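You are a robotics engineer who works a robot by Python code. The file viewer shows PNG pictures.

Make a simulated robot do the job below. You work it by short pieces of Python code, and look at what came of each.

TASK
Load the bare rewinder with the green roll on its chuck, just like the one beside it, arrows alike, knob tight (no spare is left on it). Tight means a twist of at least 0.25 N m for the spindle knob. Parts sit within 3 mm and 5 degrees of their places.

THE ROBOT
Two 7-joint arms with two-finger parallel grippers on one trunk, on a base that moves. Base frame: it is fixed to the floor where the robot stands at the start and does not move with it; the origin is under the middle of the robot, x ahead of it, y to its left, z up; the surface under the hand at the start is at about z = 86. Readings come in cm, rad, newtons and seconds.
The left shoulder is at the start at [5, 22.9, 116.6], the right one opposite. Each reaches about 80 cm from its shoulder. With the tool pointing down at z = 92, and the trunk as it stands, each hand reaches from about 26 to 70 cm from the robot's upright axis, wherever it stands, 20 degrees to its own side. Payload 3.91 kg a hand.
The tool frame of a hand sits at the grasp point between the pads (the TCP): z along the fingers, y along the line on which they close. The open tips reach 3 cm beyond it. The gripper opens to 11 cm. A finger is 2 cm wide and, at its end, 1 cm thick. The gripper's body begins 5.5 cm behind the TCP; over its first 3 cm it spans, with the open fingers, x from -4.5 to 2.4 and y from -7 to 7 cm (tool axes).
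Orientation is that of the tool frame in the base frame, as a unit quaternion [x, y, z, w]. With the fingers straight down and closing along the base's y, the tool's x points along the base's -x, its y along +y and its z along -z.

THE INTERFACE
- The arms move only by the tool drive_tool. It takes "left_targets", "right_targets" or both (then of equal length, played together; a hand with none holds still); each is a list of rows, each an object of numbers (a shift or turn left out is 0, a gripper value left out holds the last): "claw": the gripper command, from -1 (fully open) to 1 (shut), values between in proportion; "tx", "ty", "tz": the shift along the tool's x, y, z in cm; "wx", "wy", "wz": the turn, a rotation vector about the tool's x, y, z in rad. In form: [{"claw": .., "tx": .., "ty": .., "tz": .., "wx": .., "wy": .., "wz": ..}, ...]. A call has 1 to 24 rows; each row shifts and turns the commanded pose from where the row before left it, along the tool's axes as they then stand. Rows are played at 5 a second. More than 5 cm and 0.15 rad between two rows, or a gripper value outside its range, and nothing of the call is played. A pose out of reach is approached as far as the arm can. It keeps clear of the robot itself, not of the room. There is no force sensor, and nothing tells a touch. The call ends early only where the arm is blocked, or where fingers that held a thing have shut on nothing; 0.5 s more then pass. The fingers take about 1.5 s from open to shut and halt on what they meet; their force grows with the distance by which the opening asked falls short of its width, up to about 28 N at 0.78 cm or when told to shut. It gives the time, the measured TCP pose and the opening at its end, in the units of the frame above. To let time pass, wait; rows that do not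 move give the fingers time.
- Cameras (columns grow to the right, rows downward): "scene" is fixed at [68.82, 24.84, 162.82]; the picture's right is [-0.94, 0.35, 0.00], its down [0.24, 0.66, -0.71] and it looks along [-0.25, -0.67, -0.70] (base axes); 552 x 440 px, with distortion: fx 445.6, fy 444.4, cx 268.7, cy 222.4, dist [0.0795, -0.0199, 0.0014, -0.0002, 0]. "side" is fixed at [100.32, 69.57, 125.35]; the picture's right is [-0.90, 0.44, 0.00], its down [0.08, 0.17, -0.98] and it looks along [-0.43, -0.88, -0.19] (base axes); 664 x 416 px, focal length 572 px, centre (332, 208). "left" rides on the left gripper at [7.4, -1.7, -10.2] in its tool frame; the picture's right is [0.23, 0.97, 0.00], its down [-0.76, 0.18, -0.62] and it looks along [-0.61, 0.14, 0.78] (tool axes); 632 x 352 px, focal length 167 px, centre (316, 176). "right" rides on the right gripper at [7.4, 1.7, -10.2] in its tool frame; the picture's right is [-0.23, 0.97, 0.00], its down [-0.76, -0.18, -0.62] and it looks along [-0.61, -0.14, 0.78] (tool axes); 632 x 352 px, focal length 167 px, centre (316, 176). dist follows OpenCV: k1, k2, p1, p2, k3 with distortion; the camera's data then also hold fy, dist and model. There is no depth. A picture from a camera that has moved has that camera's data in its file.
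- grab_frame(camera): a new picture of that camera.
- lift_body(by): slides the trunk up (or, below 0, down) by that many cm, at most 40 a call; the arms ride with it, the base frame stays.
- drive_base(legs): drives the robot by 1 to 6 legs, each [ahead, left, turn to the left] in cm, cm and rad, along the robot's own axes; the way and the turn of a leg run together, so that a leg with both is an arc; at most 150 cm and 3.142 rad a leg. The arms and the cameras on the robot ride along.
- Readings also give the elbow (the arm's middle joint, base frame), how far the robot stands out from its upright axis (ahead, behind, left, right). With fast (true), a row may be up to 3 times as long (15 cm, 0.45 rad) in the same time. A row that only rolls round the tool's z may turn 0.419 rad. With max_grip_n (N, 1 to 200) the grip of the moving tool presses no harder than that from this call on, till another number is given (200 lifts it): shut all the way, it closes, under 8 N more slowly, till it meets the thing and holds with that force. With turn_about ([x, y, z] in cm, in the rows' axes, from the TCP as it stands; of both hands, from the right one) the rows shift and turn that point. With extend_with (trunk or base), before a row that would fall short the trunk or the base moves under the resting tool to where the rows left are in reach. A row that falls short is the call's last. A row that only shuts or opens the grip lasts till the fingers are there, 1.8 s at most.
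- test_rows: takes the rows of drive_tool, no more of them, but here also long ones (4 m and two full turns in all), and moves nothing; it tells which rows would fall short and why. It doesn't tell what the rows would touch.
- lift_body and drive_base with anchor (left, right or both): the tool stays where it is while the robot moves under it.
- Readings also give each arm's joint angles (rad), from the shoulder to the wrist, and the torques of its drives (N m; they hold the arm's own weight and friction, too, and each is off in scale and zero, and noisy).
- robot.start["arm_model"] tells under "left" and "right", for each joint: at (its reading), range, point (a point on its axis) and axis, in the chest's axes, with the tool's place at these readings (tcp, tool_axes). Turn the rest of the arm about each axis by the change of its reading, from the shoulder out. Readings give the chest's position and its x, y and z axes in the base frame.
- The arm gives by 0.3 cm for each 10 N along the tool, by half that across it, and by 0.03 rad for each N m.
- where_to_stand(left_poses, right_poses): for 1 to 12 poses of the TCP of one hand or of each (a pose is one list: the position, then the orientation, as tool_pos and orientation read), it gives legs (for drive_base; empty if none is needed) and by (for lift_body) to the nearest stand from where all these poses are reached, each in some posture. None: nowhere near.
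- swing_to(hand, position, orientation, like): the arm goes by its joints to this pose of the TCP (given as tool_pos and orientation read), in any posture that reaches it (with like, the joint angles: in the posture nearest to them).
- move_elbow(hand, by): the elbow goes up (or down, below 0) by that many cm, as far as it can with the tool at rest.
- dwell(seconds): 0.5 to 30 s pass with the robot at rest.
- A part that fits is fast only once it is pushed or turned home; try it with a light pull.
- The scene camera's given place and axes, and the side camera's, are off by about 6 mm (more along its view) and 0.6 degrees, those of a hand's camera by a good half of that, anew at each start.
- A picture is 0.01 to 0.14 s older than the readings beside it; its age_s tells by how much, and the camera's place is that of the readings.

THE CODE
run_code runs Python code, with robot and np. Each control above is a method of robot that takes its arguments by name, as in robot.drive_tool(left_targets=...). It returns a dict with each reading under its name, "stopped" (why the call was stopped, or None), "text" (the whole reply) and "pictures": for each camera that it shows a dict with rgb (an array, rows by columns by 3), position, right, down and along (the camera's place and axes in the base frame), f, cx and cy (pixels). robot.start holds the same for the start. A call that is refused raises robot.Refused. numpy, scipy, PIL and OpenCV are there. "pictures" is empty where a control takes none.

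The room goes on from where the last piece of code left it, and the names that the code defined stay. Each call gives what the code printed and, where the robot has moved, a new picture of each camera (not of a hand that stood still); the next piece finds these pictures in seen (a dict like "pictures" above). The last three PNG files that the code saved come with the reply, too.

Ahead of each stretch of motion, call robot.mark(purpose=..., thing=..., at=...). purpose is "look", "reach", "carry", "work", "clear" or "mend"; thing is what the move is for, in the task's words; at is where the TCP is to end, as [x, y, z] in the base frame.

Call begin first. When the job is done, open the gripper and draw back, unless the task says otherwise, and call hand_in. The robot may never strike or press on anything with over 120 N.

Request:
begin()

```text
The code runs in /workdir/runs/start0.
t: 0.0
left_tool_pos: [41.55, -2.81, 124.93]
left_orientation: [-0.001, 1.0, 0.0, 0.001]
left_opening: 11.0
left_joint angles: [2.117, 0.077, -1.422, 1.215, -1.1, 1.913, -1.878]
left_joint torques: [11.21, 3.84, 4.48, -2.93, 0.01, 0.13, -0.03]
left_elbow: [31.39, 23.28, 133.14]
right_tool_pos: [28.21, -42.22, 122.6]
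right_orientation: [0.001, 1.0, 0.0, -0.001]
right_opening: 11.0
right_joint angles: [0.353, 1.96, 0.225, 1.881, 2.149, -1.979, 0.407]
right_joint torques: [3.2, 9.83, 4.19, -2.6, 0.14, -0.08, 0.13]
right_elbow: [2.52, -51.54, 128.73]
trunk travel left (down, up): [-38.6, 11.7]
robot x, y, heading: [0.07, 0.11, 0.0]
stands out: [46.1, 29.5, 29.7, 58.3]
chest position: [0.01, 0.05, 116.49]
chest axes: [[1.0, 0.0, 0.0], [0.0, 1.0, 0.0], [0.0, 0.0, 1.0]]
at 0 s; pictures: scene, right, left, side
```

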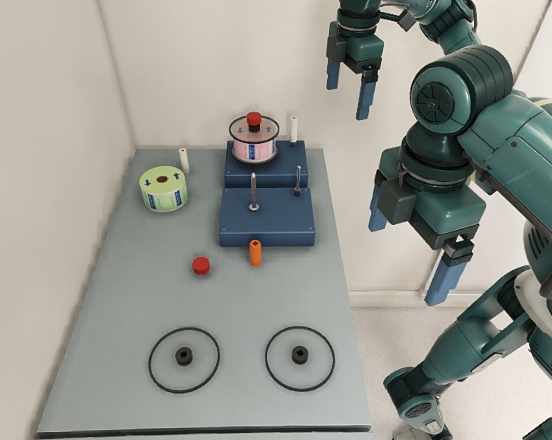

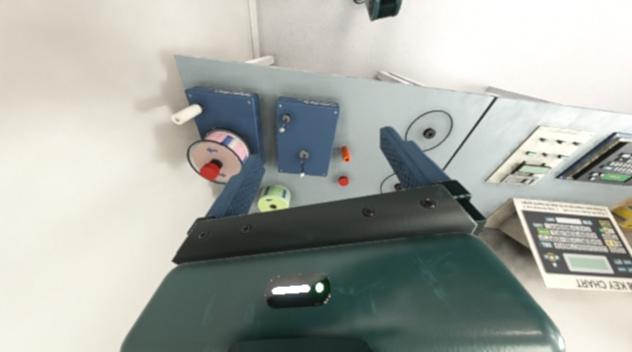

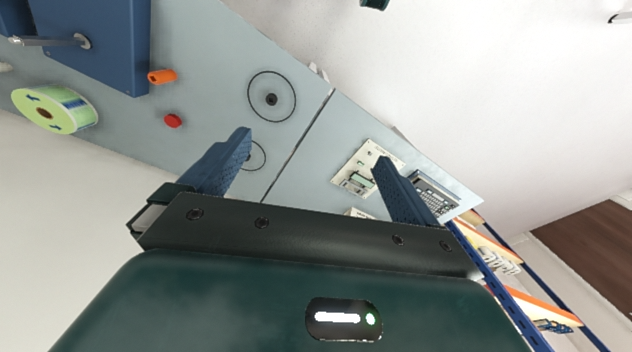

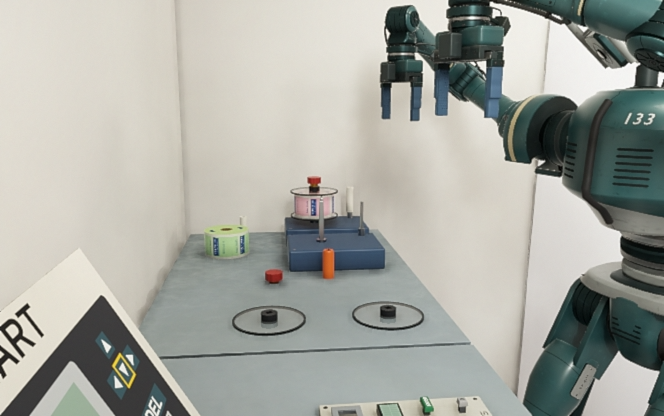

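```python
import numpy as np, cv2
from PIL import Image
print(robot.start.keys())
P=robot.start['pictures']
for k,v in P.items():
    print(k,{a:(b if a!='rgb' else b.shape) for a,b in v.items()})
def crop(rgb,x0,y0,x1,y1,s,name):
    im=Image.fromarray(rgb).crop((x0,y0,x1,y1)).resize((int((x1-x0)*s),int((y1-y0)*s)),Image.BICUBIC); im.save(name)
crop(P['scene']['rgb'],125,95,335,295,5,'a.png')
crop(P['side']['rgb'],190,160,440,345,5,'b.png')
crop(P['right']['rgb'],160,70,470,225,4,'c.png')
print(robot.start['arm_model'])
print(robot.start['text'])
```

```text
dict_keys(['stopped', 'text', 't', 'left_tool_pos', 'left_orientation', 'left_opening', 'left_joint angles', 'left_joint torques', 'left_elbow', 'right_tool_pos', 'right_orientation', 'right_opening', 'right_joint angles', 'right_joint torques', 'right_elbow', 'trunk travel left (down, up)', 'robot x, y, heading', 'stands out', 'chest position', 'chest axes', 'pictures', 'arm_model'])
scene {'position': array([ 68.82,  24.84, 162.82]), 'right': array([-0.9383,  0.3459,  0.    ]), 'down': array([ 0.2424,  0.6573, -0.7136]), 'along': array([-0.2469, -0.6695, -0.7006]), 'f': 445.6, 'cx': 268.7, 'cy': 222.4, 'fy': 444.4, 'dist': array([ 0.0795, -0.0199,  0.0014, -0.0002,  0.    ]), 'model': 'radial', 'age_s': 0.103, 'rgb': (440, 552, 3)}
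right {'position': array([ 20.77, -40.46, 132.89]), 'right': array([2.281e-01, 9.736e-01, 3.000e-04]), 'down': array([ 0.7611, -0.1785,  0.6237]), 'along': array([ 0.6073, -0.1421, -0.7817]), 'f': 166.7, 'cx': 316.0, 'cy': 176.0, 'age_s': 0.111, 'rgb': (352, 632, 3)}
left {'position': array([ 34.13,  -4.6 , 135.1 ]), 'right': array([-2.287e-01,  9.735e-01,  6.000e-04]), 'down': array([0.7624, 0.1787, 0.622 ]), 'along': array([ 0.6053,  0.1428, -0.783 ]), 'f': 166.7, 'cx': 316.0, 'cy': 176.0, 'age_s': 0.088, 'rgb': (352, 632, 3)}
side {'position': array([100.32,  69.57, 125.35]), 'right': array([-0.8993,  0.4373,  0.    ]), 'down': array([ 0.0842,  0.1731, -0.9813]), 'along': array([-0.4291, -0.8825, -0.1925]), 'f': 571.5, 'cx': 332.0, 'cy': 208.0, 'age_s': 0.107, 'rgb': (416, 664, 3)}
{'left': {'at': [2.11708, 0.0761, -1.42297, 1.2144, -1.09886, 1.91253, -1.87745], 'range': [[-1.15192, 2.96706], [-0.40143, 2.56563], [-2.56563, 2.56563], [0.03491, 2.51327], [-2.86234, 2.86234], [-2.00713, 2.00713], [-3.00197, 3.00197]], 'point': [[5.0, 16.46, 0.0], [5.0, 22.9, 0.0], [12.92, 23.61, 4.82], [31.39, 23.28, 16.39], [35.73, 15.5, 20.46], [41.56, -2.82, 27.3], [41.56, -2.82, 21.8]], 'axis': [[0.0, -1.0, 0.0], [-0.5196, 0.0, 0.8544], [-0.852, -0.076, -0.5181], [0.5235, -0.1468, -0.8393], [-0.2858, 0.8977, -0.3353], [0.9529, 0.3032, -0.0003], [0.0002, 0.0003, 1.0]], 'slides': [False, False, False, False, False, False, False], 'tcp': [41.56, -2.82, 8.3], 'tool_axes': [[-1.0, -0.0014, 0.0002], [-0.0014, 1.0, -0.0003], [-0.0002, -0.0003, -1.0]]}, 'right': {'at': [0.35325, 1.96088, 0.22515, 1.88112, 2.14867, -1.97833, 0.40719], 'range': [[-1.15192, 2.96706], [-0.40143, 2.56563], [-2.56563, 2.56563], [0.03491, 2.51327], [-2.86234, 2.86234], [-2.00713, 2.00713], [-3.00197, 3.00197]], 'point':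 [[5.0, -16.46, 0.0], [5.0, -22.9, 0.0], [3.78, -31.5, 3.32], [2.61, -51.4, 12.12], [10.97, -49.62, 16.93], [28.16, -42.21, 25.02], [28.17, -42.22, 19.52]], 'axis': [[0.0, -1.0, 0.0], [-0.9382, 0.0, -0.346], [-0.1315, -0.9249, 0.3567], [-0.5214, 0.3706, 0.7686], [0.843, 0.3633, 0.3967], [0.3955, -0.9184, 0.0005], [0.0006, -0.0004, -1.0]], 'slides': [False, False, False, False, False, False, False], 'tcp': [28.17, -42.22, 6.02], 'tool_axes': [[-1.0, 0.0005, -0.0006], [0.0005, 1.0, -0.0004], [0.0006, -0.0004, -1.0]]}}
t: 0.0
left_tool_pos: [41.55, -2.81, 124.93]
left_orientation: [-0.001, 1.0, 0.0, 0.001]
left_opening: 11.0
left_joint angles: [2.117, 0.077, -1.422, 1.215, -1.1, 1.913, -1.878]
left_joint torques: [11.21, 3.84, 4.48, -2.93, 0.01, 0.13, -0.03]
left_elbow: [31.39, 23.28, 133.14]
right_tool_pos: [28.21, -42.22, 122.6]
right_orientation: [0.001, 1.0, 0.0, -0.001]
right_opening: 11.0
right_joint angles: [0.353, 1.96, 0.225, 1.881, 2.149, -1.979, 0.407]
right_joint torques: [3.2, 9.83, 4.19, -2.6, 0.14, -0.08, 0.13]
right_elbow: [2.52, -51.54, 128.73]
trunk travel left (down, up): [-38.6, 11.7]
robot x, y, heading: [0.07, 0.11, 0.0]
stands out: [46.1, 29.5, 29.7, 58.3]
chest position: [0.01, 0.05, 116.49]
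chest axes: [[1.0, 0.0, 0.0], [0.0, 1.0, 0.0], [0.0, 0.0, 1.0]]
at 0 s; pictures: a.png, b.png, c.png
```

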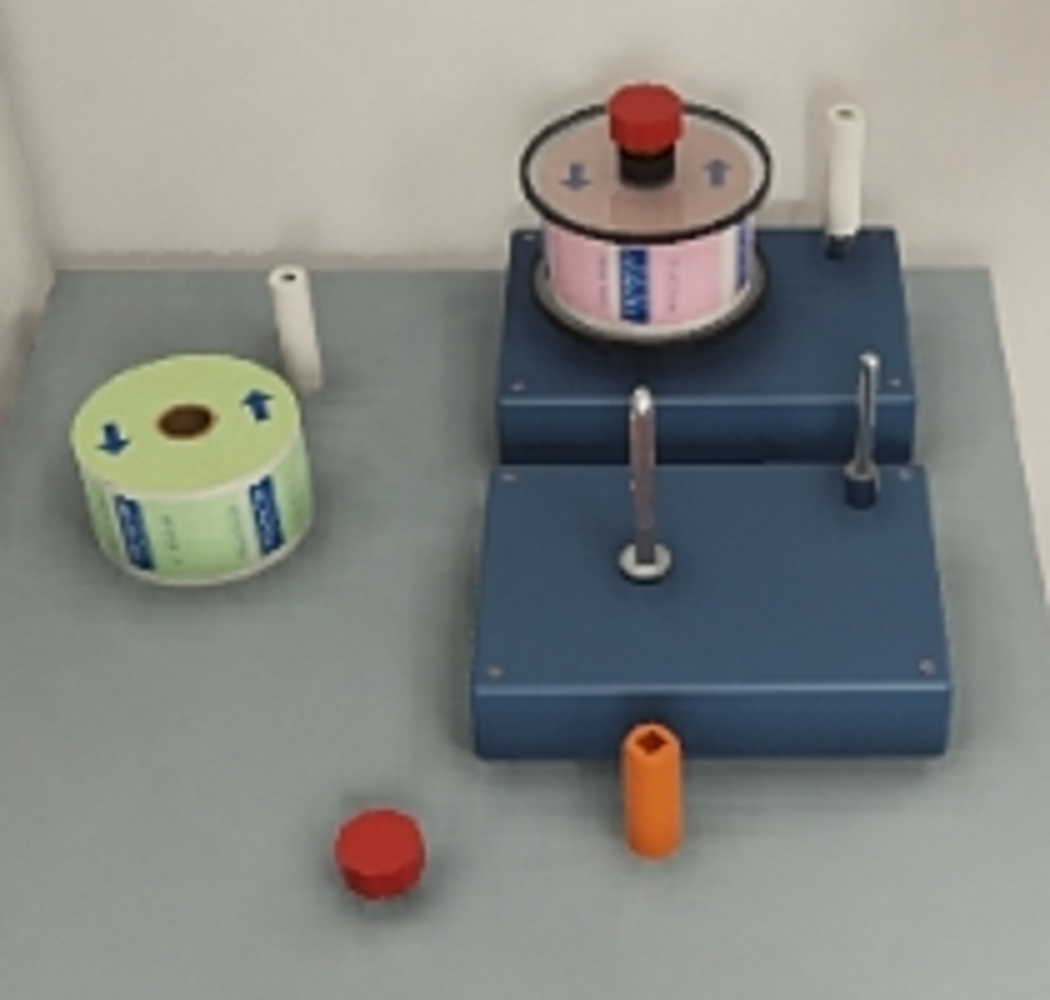

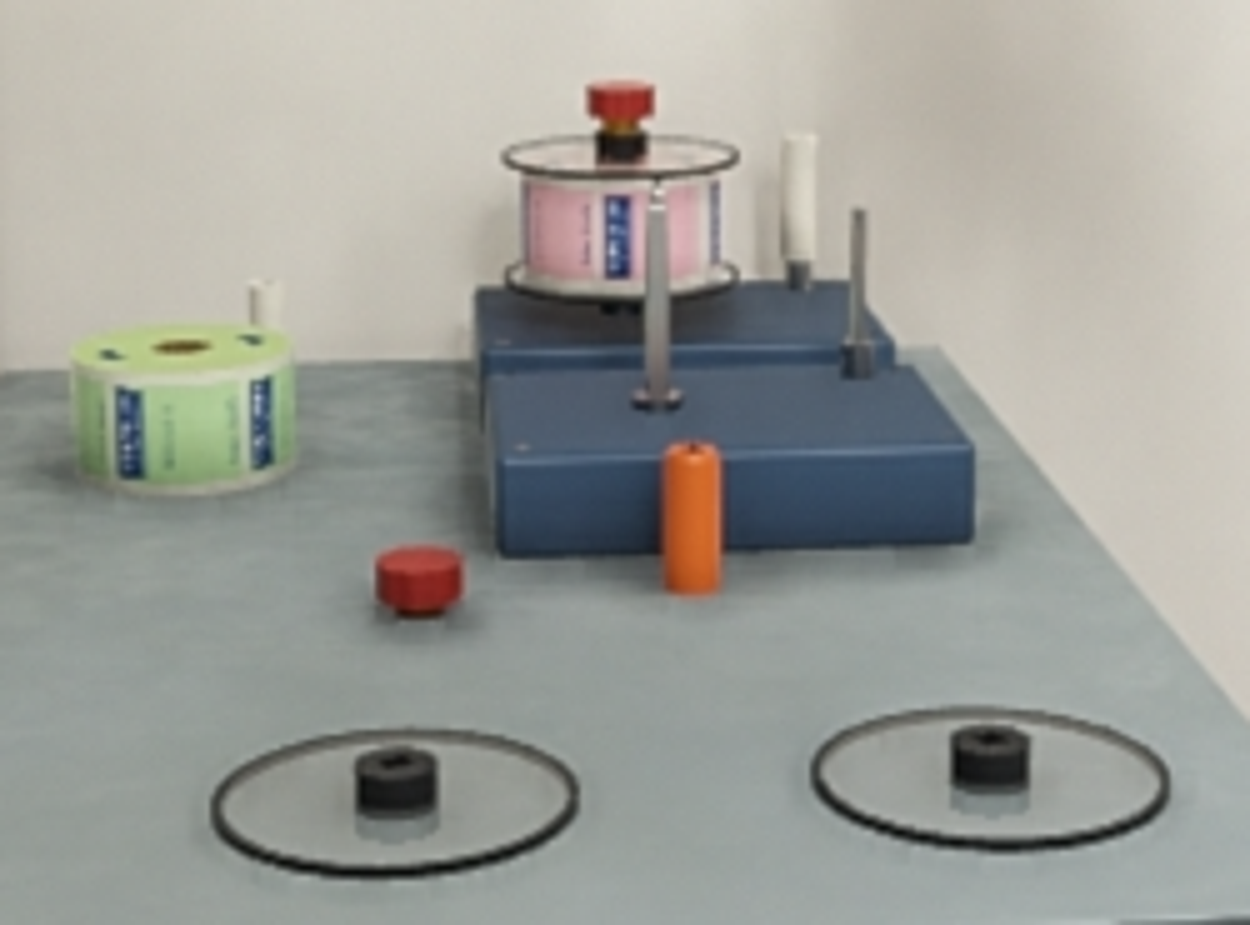

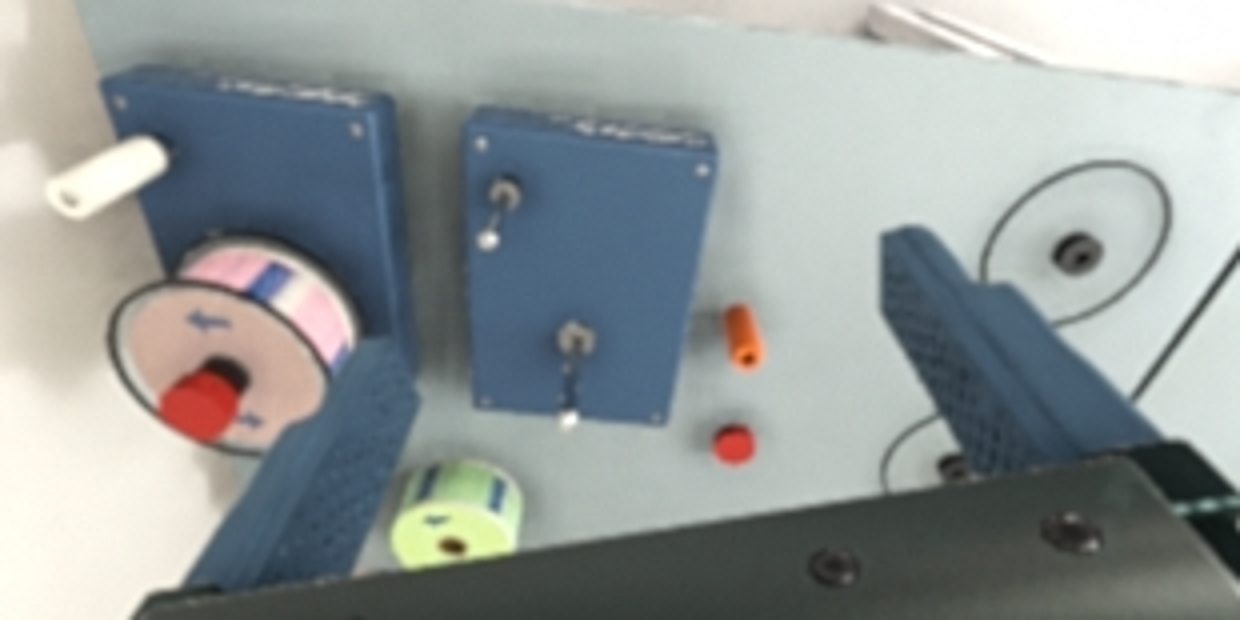

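```python
def avg(cam,n=8):
    ims=[];
    for i in range(n):
        r=robot.grab_frame(camera=cam); p=r['pictures'][cam]; ims.append(p['rgb'].astype(float))
    p=dict(p); p['rgb']=np.clip(np.mean(ims,0),0,255).astype(np.uint8); p['f32']=np.mean(ims,0)
    return p,r
A={}
for c in ['scene','side','right','left']:
    A[c],r=avg(c,10)
print(r['text'])
def crop(rgb,x0,y0,x1,y1,s,name,gamma=1.0):
    a=(255*(rgb/255.)**gamma).astype(np.uint8)
    im=Image.fromarray(a).crop((x0,y0,x1,y1)).resize((int((x1-x0)*s),int((y1-y0)*s)),Image.LANCZOS); im.save(name)
crop(A['side']['rgb'],280,168,380,248,12,'a.png',0.7)
crop(A['scene']['rgb'],220,105,320,220,10,'b.png',0.7)
crop(A['scene']['rgb'],140,315,345,400,6,'c.png',0.7)
```

```text
taken
at 0 s; pictures: a.png, b.png, c.png
```

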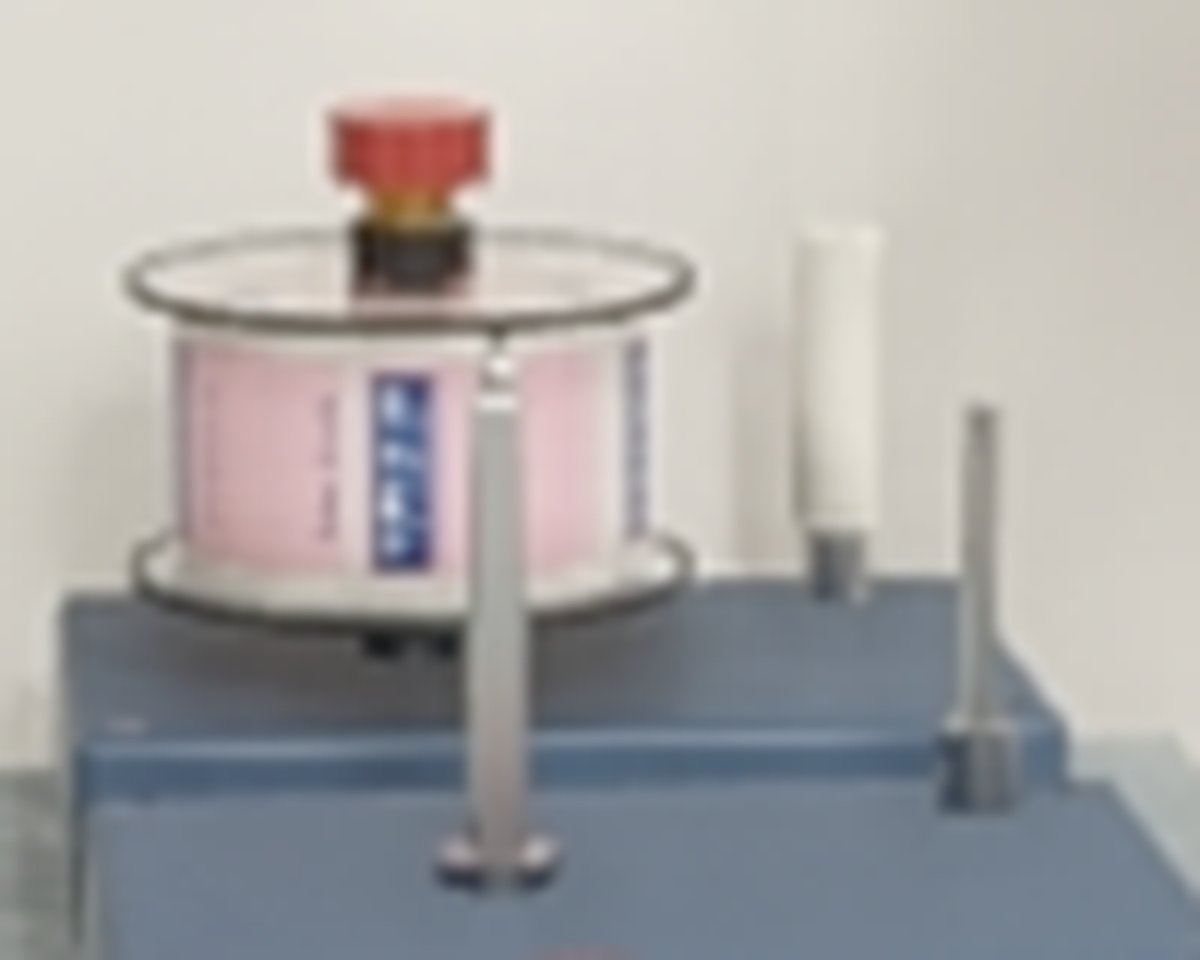

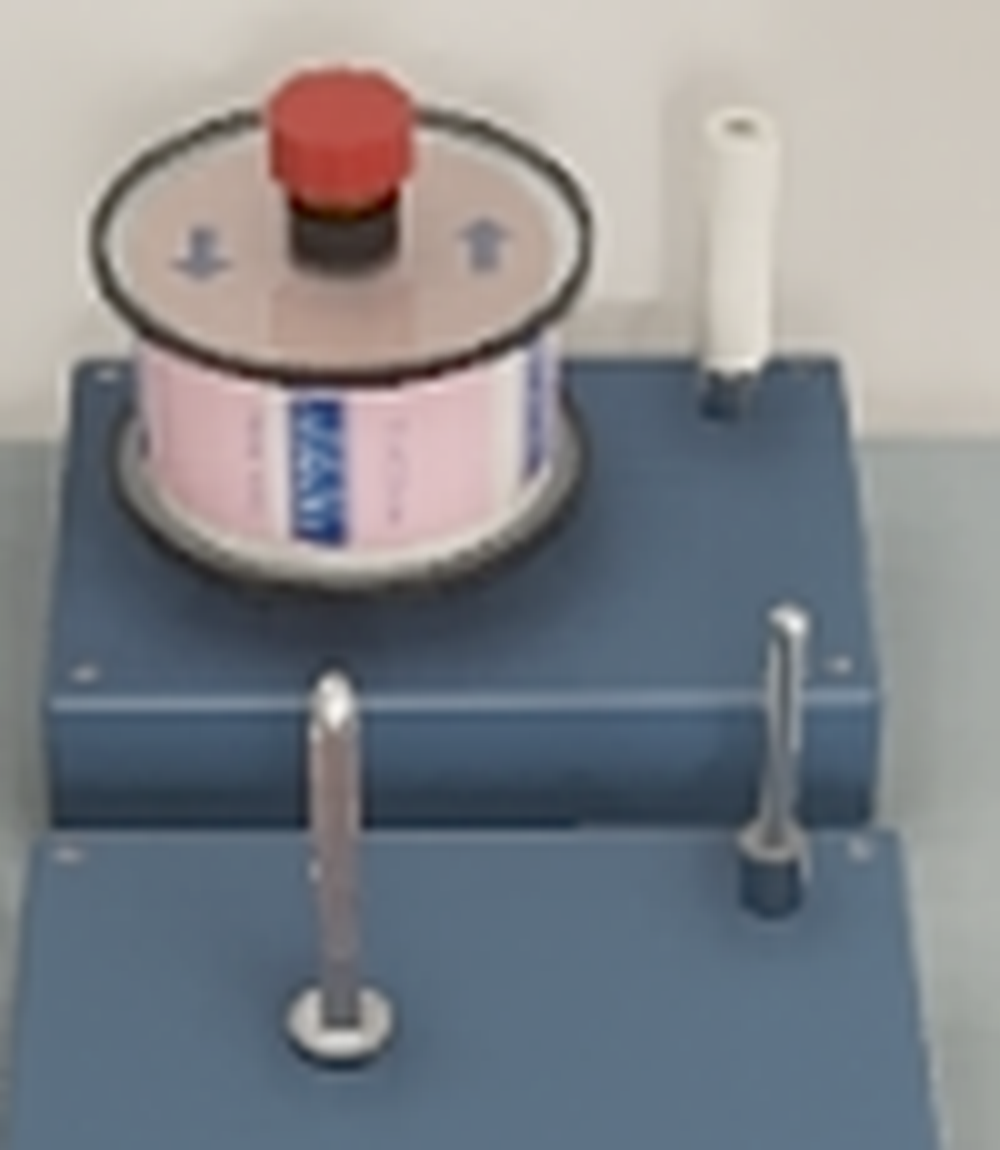

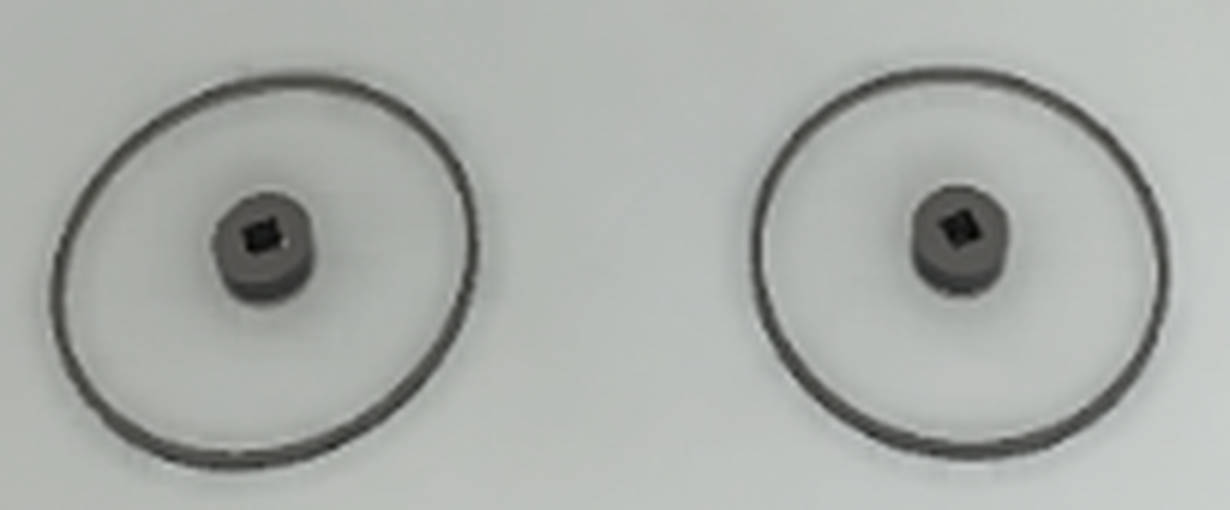

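```python
from scipy.spatial.transform import Rotation as Rot
from scipy.optimize import least_squares
def camR(c):
    R=np.array([c['right'],c['down'],c['along']],float)
    u,s,vt=np.linalg.svd(R); return u@vt
def proj(c,X):
    X=np.atleast_2d(X).astype(float); q=(X-c['position'])@camR(c).T
    x=q[:,0]/q[:,2]; y=q[:,1]/q[:,2]
    if 'dist' in c and c['dist'] is not None:
        k1,k2,p1,p2,k3=c['dist']; r2=x*x+y*y; k=1+k1*r2+k2*r2**2+k3*r2**3
        x,y=x*k+2*p1*x*y+p2*(r2+2*x*x), y*k+p1*(r2+2*y*y)+2*p2*x*y
    return np.stack([c['f']*x+c['cx'],c.get('fy',c['f'])*y+c['cy']],1)
def ray(c,uv):
    K=np.array([[c['f'],0,c['cx']],[0,c.get('fy',c['f']),c['cy']],[0,0,1.]])
    d=c.get('dist'); d=np.zeros(5) if d is None else np.array(d,float)
    p=cv2.undistortPoints(np.array([[uv]],float),K,d)[0,0]
    v=camR(c).T@np.array([p[0],p[1],1]); return v/np.linalg.norm(v)
def onz(c,uv,z):
    v=ray(c,uv); return c['position']+v*(z-c['position'][2])/v[2]
def tri(obs):
    Am=np.zeros((3,3)); b=np.zeros(3)
    for c,uv in obs:
        v=ray(c,uv); M=np.eye(3)-np.outer(v,v); Am+=M; b+=M@c['position']
    X=np.linalg.solve(Am,b)
    return X,[np.round(proj(c,X)[0]-uv,1) for c,uv in obs]
np.set_printoptions(precision=2,suppress=True,linewidth=150)
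from PIL import ImageDraw
def gcrop(rgb,x0,y0,x1,y1,s,name,gamma=1.0,step=10,pts=None,lines=None):
    # pixel centre convention: coordinate u is the centre of pixel u
    a=(255*(np.clip(rgb,0,255)/255.)**gamma).astype(np.uint8)
    im=Image.fromarray(a).crop((x0,y0,x1,y1)).resize((int((x1-x0)*s),int((y1-y0)*s)),Image.LANCZOS)
    d=ImageDraw.Draw(im)
    if step:
      for u in range((x0//step+1)*step,x1,step):
        X=(u-x0+.5)*s; d.line([(X,0),(X,8)],fill=(255,0,0)); d.text((X+2,8),str(u),fill=(255,0,0))
      for v in range((y0//step+1)*step,y1,step):
        Y=(v-y0+.5)*s; d.line([(0,Y),(8,Y)],fill=(255,0,0)); d.text((10,Y-5),str(v),fill=(255,0,0))
    if pts is not None:
        for u,v in pts:
            X=(u-x0+.5)*s;Y=(v-y0+.5)*s; d.ellipse([X-1.5,Y-1.5,X+1.5,Y+1.5],fill=(0,255,0))
    if lines is not None:
        for L in lines:
            d.line([((u-x0+.5)*s,(v-y0+.5)*s) for u,v in L],fill=(0,255,0),width=1)
    if name: im.save(name)
    return im
gcrop(A['left']['f32'],0,0,200,140,6,'a.png',0.8)
gcrop(A['right']['f32'],165,80,365,220,6,'b.png',0.8)
gcrop(A['side']['f32'],195,190,395,290,7,'c.png',0.8)
```

```text
at 0 s; pictures: a.png, b.png, c.png
```

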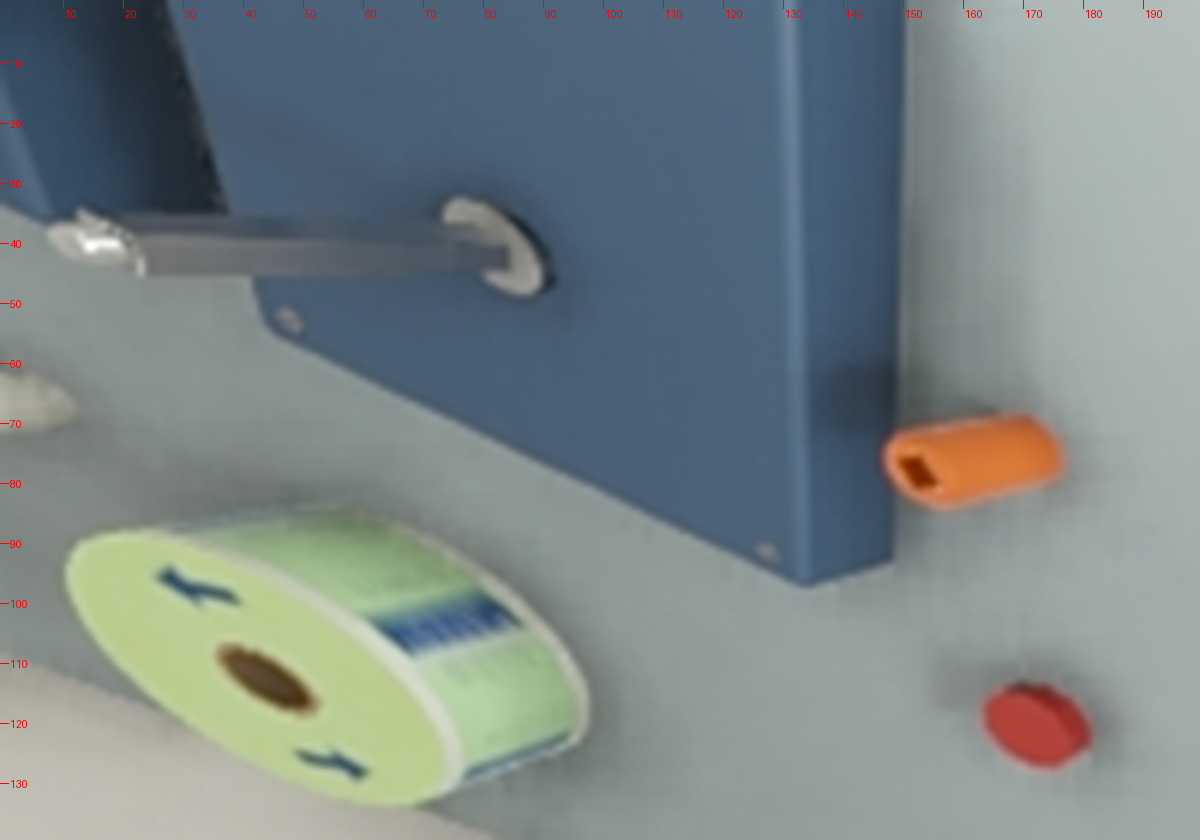

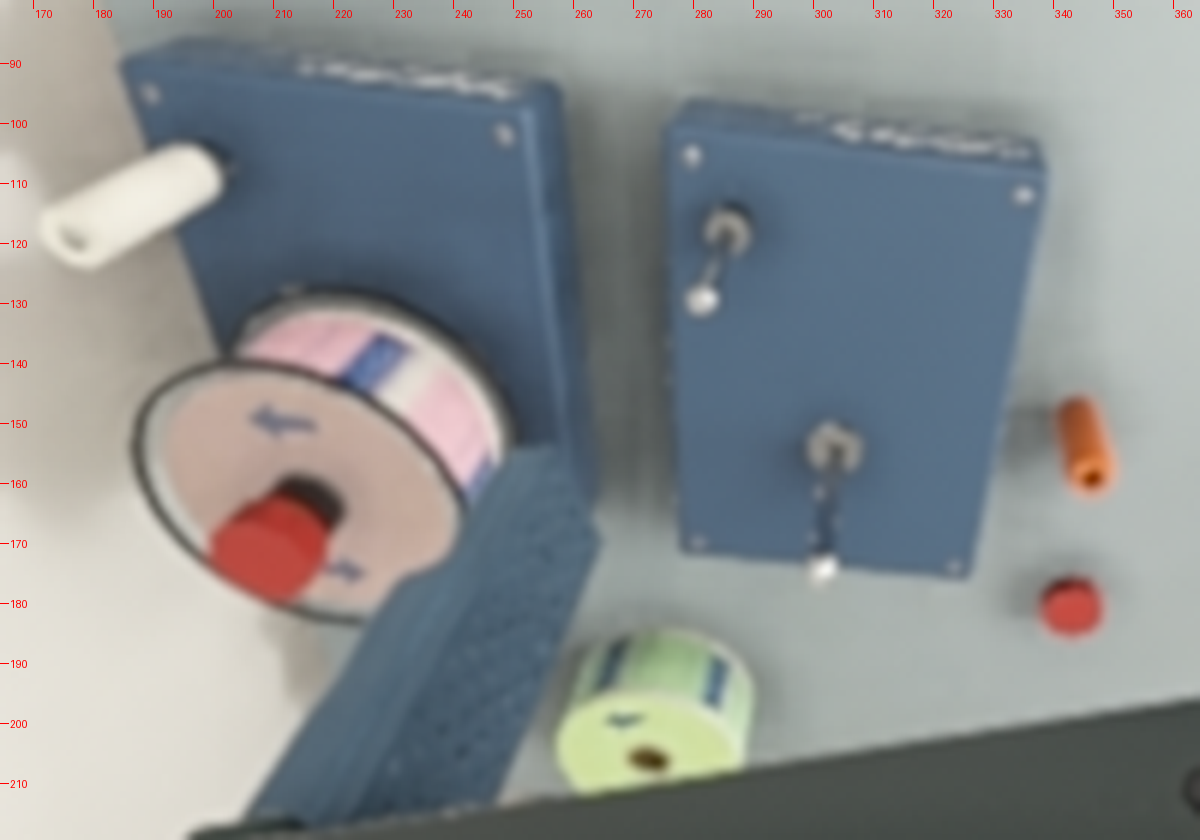

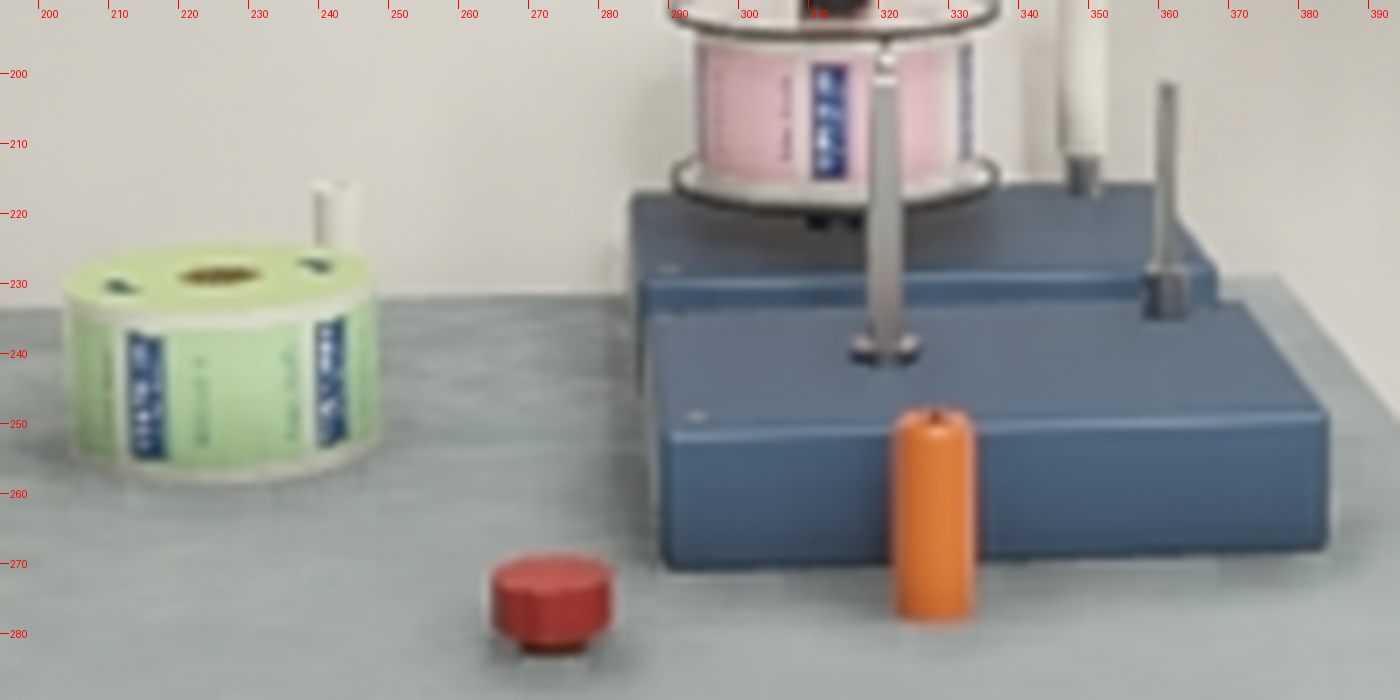

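```python
gcrop(A['scene']['f32'],130,100,330,290,6,'a.png',0.8)
gcrop(A['side']['f32'],220,290,440,345,6,'b.png',0.7)
i1=gcrop(A['left']['f32'],230,60,340,180,6,None,0.7)
i2=gcrop(A['right']['f32'],375,90,505,200,6,None,0.7)
def hcat(ims,name):
    W=sum(i.width for i in ims);H=max(i.height for i in ims); o=Image.new('RGB',(W,H));x=0
    for i in ims:o.paste(i,(x,0));x+=i.width
    o.save(name)
hcat([i1,i2],'c.png')
```

```text
at 0 s; pictures: a.png, b.png, c.png
```

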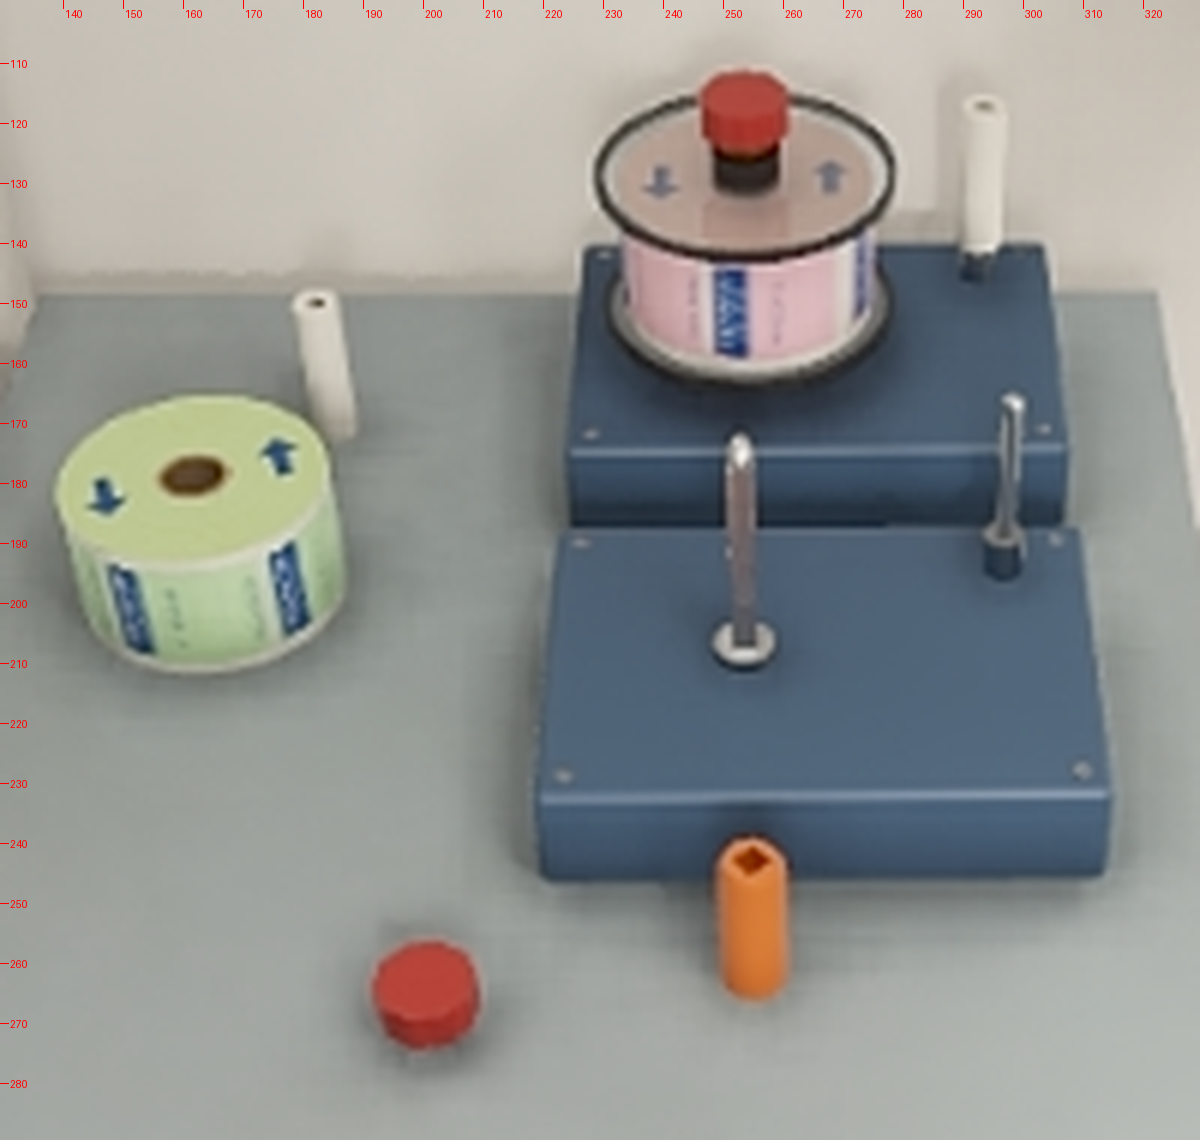

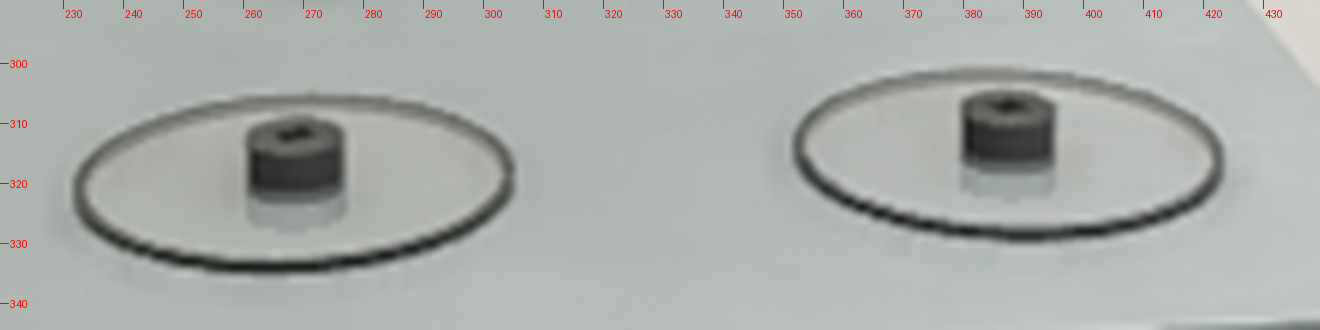

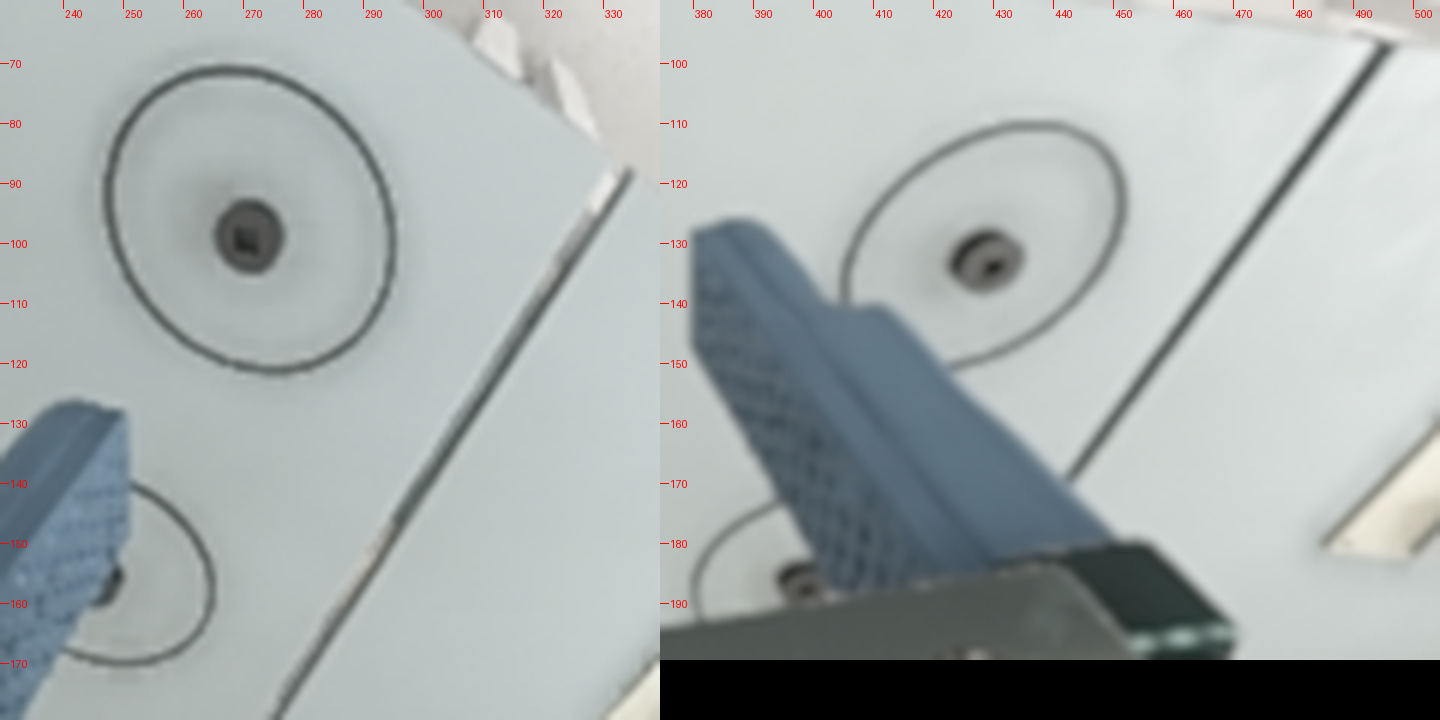

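```python
def Z(x0,y0,s):
    return lambda X,Y:(x0+X/s,y0+Y/s)   # continuous coords (pixel edge convention)
s1=Z(130,100,6); s2=Z(140,315,6); d1=Z(195,190,7); d2=Z(280,168,12); d3=Z(220,290,6); l1=Z(0,0,6); l2=Z(230,60,6); r1=Z(165,80,6); r2=Z(375,90,6)
OBS={'scene':dict(A=s1(1056,539),B=s1(1082,770),C=s1(563,776),D=s1(581,542),B2=s1(1043,429),C2=s1(591,434),chuck=s1(751,860),knob=s1(426,981),roll=s1(193,475),white=s1(317,302),whiteM=s1(984,105),knobM=s1(744,93),tip=s1(740,438),pin=s1(1013,400),collar=s1(744,640),F1=s2(960,228),F2=s2(262,236)),
'side':dict(C=d1(696,415),C2=d1(668,269),chuck=d1(936,416),knob=d1(552,572),roll=d1(220,275),white=d1(338,184),pin=d1(1167,84),tip=d1(886,42),collar=d1(886,344),knobM=d2(411,110),whiteM=d2(840,229),F2=d3(295,135),F1=d3(1008,106)),
'left':dict(D=l1(289,320),C=l1(767,551),chuck=l1(918,472),knob=l1(1033,729),roll=l1(268,680),collar=l1(494,246),tip=l1(58,236),F1=l2(247,240)),
'right':dict(A=r1(692,155),B=r1(1023,194),C=r1(954,567),D=r1(698,543),B2=r1(504,134),chuck=r1(1092,476),knob=r1(1072,611),roll=r1(649,760),whiteM=r1(73,240),pin=r1(702,300),collar=r1(834,448),tip=r1(822,574),knobM=r1(262,558),F1=r2(332,266))}
names=sorted({k for o in OBS.values() for k in o})
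X0={}
for n in names:
    X,e=tri([(A[c],OBS[c][n]) for c in OBS if n in OBS[c]]); X0[n]=X; print(n,X,e)
def adj(c,p):
    c=dict(c); R=camR(c)@Rot.from_rotvec(p[3:6]).as_matrix().T
    c['position']=c['position']+p[:3]; c['right'],c['down'],c['along']=R; return c
cams=list(OBS)
def res(p):
    out=[]
    Xs=p[24:].reshape(-1,3)
    for i,c in enumerate(cams):
        cc=adj(A[c],p[6*i:6*i+6]); s=1 if c in('scene','side') else .55
        out+=list(p[6*i:6*i+3]/(0.4*s))+list(p[6*i+3:6*i+6]/(0.007*s))
        for n,uv in OBS[c].items():
            out+=list((proj(cc,Xs[names.index(n)])[0]-uv)/(0.3 if n not in('tip','pin','knobM','knob') else 0.7))
    return np.array(out)
sol=least_squares(res,np.r_[np.zeros(24),np.concatenate([X0[n] for n in names])])
print(sol.cost); print(np.round(sol.x[:24].reshape(4,6)*[1,1,1,57.3,57.3,57.3],2))
C={c:adj(A[c],sol.x[6*i:6*i+6]) for i,c in enumerate(cams)}
X={n:sol.x[24:].reshape(-1,3)[i] for i,n in enumerate(names)}
cov=np.linalg.inv(sol.jac.T@sol.jac); sd=np.sqrt(np.diag(cov))[24:].reshape(-1,3)
for i,n in enumerate(names): print(n,X[n],sd[i])
```

```text
A [ 30.53 -51.72  90.61] [array([0.5, 0.3]), array([-0.3,  0.6])]
B [ 35.09 -38.89  90.68] [array([0.5, 0.2]), array([-0.3,  0.5])]
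B2 [ 28.06 -58.79  90.54] [array([0.5, 0.3]), array([-0.3,  0.6])]
C [ 53.44 -45.69  91.24] [array([ 0.9, -2.6]), array([0.9, 1.3]), array([3.7, 1.6]), array([-0.6,  0.9])]
C2 [ 47.22 -63.83  91.88] [array([-0.4, -0.1]), array([0.4, 0.1])]
D [ 48.86 -58.5   91.1 ] [array([ 1.3, -1.7]), array([6.8, 2.2]), array([-0.9,  0.8])]
F1 [ 48.56 -13.18  87.77] [array([ 0.3, -3. ]), array([1.8, 1.8]), array([1.1, 1.3]), array([-0.8,  0.7])]
F2 [ 69.03 -19.48  88.47] [array([-0.5, -0.1]), array([0.6, 0.1])]
chuck [ 48.57 -37.97  92.5 ] [array([ 0.9, -2.6]), array([1.1, 1.4]), array([3.1, 1.5]), array([-0.7,  1.1])]
collar [ 44.73 -49.87  91.74] [array([ 1.1, -2. ]), array([1., 1.]), array([4.9, 2.3]), array([-0.9,  1.4])]
knob [ 60.48 -39.9   88.47] [array([ 0.9, -2.3]), array([1.2, 2. ]), array([1.8, 1. ]), array([-0.4,  1. ])]
knobM [ 37.86 -69.29 103.49] [array([ 0.7, -0.6]), array([0.8, 1.6]), array([-0.3,  2.2])]
pin [ 33.39 -50.8   99.57] [array([ 0.3, -0.8]), array([1.1, 1.2]), array([-0.1,  1.8])]
roll [ 63.14 -66.8   92.4 ] [array([ 1.1, -2. ]), array([0.6, 1.1]), array([5.3, 1.1]), array([-0.8,  1.2])]
tip [ 44.61 -49.75 101.94] [array([ 1.4, -2.3]), array([1.6, 1.8]), array([7.5, 3.3]), array([-1. ,  2.4])]
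white [ 56.43 -74.38  93.91] [array([-0.4, -0.1]), array([0.4, 0.1])]
whiteM [ 26.47 -70.32  99.99] [array([ 0.5, -0.7]), array([0.7, 1.1]), array([0.3, 1.9])]
12.787659861516055
[[-0.34 -0.4  -0.14 -0.14  0.02 -0.17]
 [-0.03  0.3  -0.16  0.06  0.12 -0.1 ]
 [ 0.15  0.07 -0.2   0.35 -0.08  0.02]
 [-0.04 -0.04  0.3  -0.13 -0.07 -0.02]]
A [ 30.34 -51.65  91.3 ] [0.2  0.26 0.32]
B [ 34.89 -38.96  91.3 ] [0.19 0.22 0.28]
B2 [ 27.88 -58.62  91.29] [0.21 0.31 0.35]
C [ 53.26 -45.56  91.3 ] [0.21 0.24 0.27]
C2 [ 46.31 -65.12  91.29] [0.23 0.39 0.33]
D [ 48.72 -58.35  91.32] [0.21 0.3  0.3 ]
F1 [ 48.45 -13.09  87.88] [0.2  0.19 0.25]
F2 [ 68.43 -20.38  87.79] [0.22 0.22 0.25]
chuck [ 48.43 -37.82  92.58] [0.19 0.21 0.26]
collar [ 44.6  -49.73  91.77] [0.2  0.26 0.28]
knob [ 60.31 -39.73  88.6 ] [0.23 0.26 0.3 ]
knobM [ 37.53 -69.28 103.67] [0.23 0.38 0.32]
pin [ 33.09 -50.85  99.69] [0.21 0.28 0.3 ]
roll [ 62.92 -66.64  92.46] [0.24 0.32 0.3 ]
tip [ 44.48 -49.61 101.96] [0.2  0.27 0.26]
white [ 55.57 -75.9   93.3 ] [0.25 0.46 0.34]
whiteM [ 26.14 -70.4  100.13] [0.21 0.39 0.33]
at 0 s; pictures: none, as the robot has not moved
```

```python
from scipy.ndimage import map_coordinates, gaussian_filter
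def samp(img,uv,order=3):
    uv=np.asarray(uv); return map_coordinates(img,[uv[...,1]-.5,uv[...,0]-.5],order=order,mode='nearest')
def circ(c,r,n=72,a0=0,a1=2*np.pi):
    t=np.linspace(a0,a1,n); return np.array(c)+np.stack([r*np.cos(t),r*np.sin(t),0*t],1)
def show(cam,box,s,L3=[],name=None,gamma=0.8,P3=[]):
    img=cam['f32'] if 'f32' in cam else cam['rgb']
    return gcrop(img,*box,s,name,gamma,lines=[proj(cam,L)-.5 for L in L3],pts=(proj(cam,np.array(P3))-.5 if len(P3) else None))
def ridge(cam,c,r,w=2.5,n=90,mincon=25):
    g=(cam['f32'] if 'f32' in cam else cam['rgb'].astype(float)).mean(2)
    P=proj(cam,circ(c,r,n+1))[:-1]; T=np.roll(P,-1,0)-np.roll(P,1,0); N=np.stack([T[:,1],-T[:,0]],1); N/=np.linalg.norm(N,axis=1)[:,None]
    s=np.linspace(-w,w,51); pts=P[:,None]+N[:,None]*s[None,:,None]; V=samp(g,pts); out=[]
    for i in range(n):
        k=V[i].argmin()
        if 3<k<47 and min(V[i,:k].max(),V[i,k:].max())-V[i,k]>mincon: out.append(pts[i,k])
    return np.array(out)
def fitring(obs,c,r,fixr=None):
    def f(p):
        o=[]
        for cam,pts in obs:
            Q=proj(cam,circ(p[:3],p[3] if fixr is None else fixr,721))
            for q in pts:
                k=np.argmin(((Q[:-1]-q)**2).sum(1)); t=Q[k+1]-Q[k]; t/=np.linalg.norm(t); o.append(t[0]*(q-Q[k])[1]-t[1]*(q-Q[k])[0])
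        return np.array(o)
    s=least_squares(f,np.r_[c,r],loss='soft_l1',f_scale=0.2,diff_step=1e-5); return s.x,np.std(s.fun)
RG={}
for nm,c0,cs in [('F1',[48.45,-13.09,86.5],['scene','side','left','right']),('F2',[68.43,-20.38,86.5],['scene','side']),('MT',[37.53,-69.28,99.9],['scene','side','right']),('MB',[37.53,-69.28,93.3],['scene','side'])]:
    p=np.r_[c0,6.2]
    for it in range(3):
        obs=[(C[c],ridge(C[c],p[:3],p[3],w=3 if it==0 else 2)) for c in cs]
        p,e=fitring(obs,p[:3],p[3])
    RG[nm]=p; print(nm,p,e,[len(o[1]) for o in obs])
def cyl(xy,r,z0,z1): return [circ([xy[0],xy[1],z0],r),circ([xy[0],xy[1],z1],r)]
L=[circ(p[:3],p[3]) for p in RG.values()]+cyl(X['roll'],5.4,86.25,92.46)+cyl(X['chuck'],1.2,86.25,92.55)+cyl(X['knob'],1.8,87,88.6)+cyl(X['white'],1.0,86.25,93.3)+cyl(X['F1'],1.35,86.6,87.85)+cyl(X['collar'],1.2,91.3,91.77)+cyl(X['knobM'],1.2,91.3,91.77)+cyl(X['pin'],.8,91.3,93.1)
show(C['side'],(195,170,435,335),6,L,'a.png'); show(C['scene'],(130,100,340,400),5,L,'b.png')
```

```text
F1 [ 48.48 -13.04  86.54   6.3 ] 0.27622853854178914 [90, 90, 90, 71]
F2 [ 68.47 -20.27  86.48   6.34] 0.24528720802332987 [90, 90]
MT [ 37.6  -69.31  99.87   6.25] 0.19118716213103137 [81, 80, 59]
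MB [ 37.61 -69.29  93.28   6.27] 0.36706131635021494 [8, 27]
at 0 s; pictures: a.png, b.png
```

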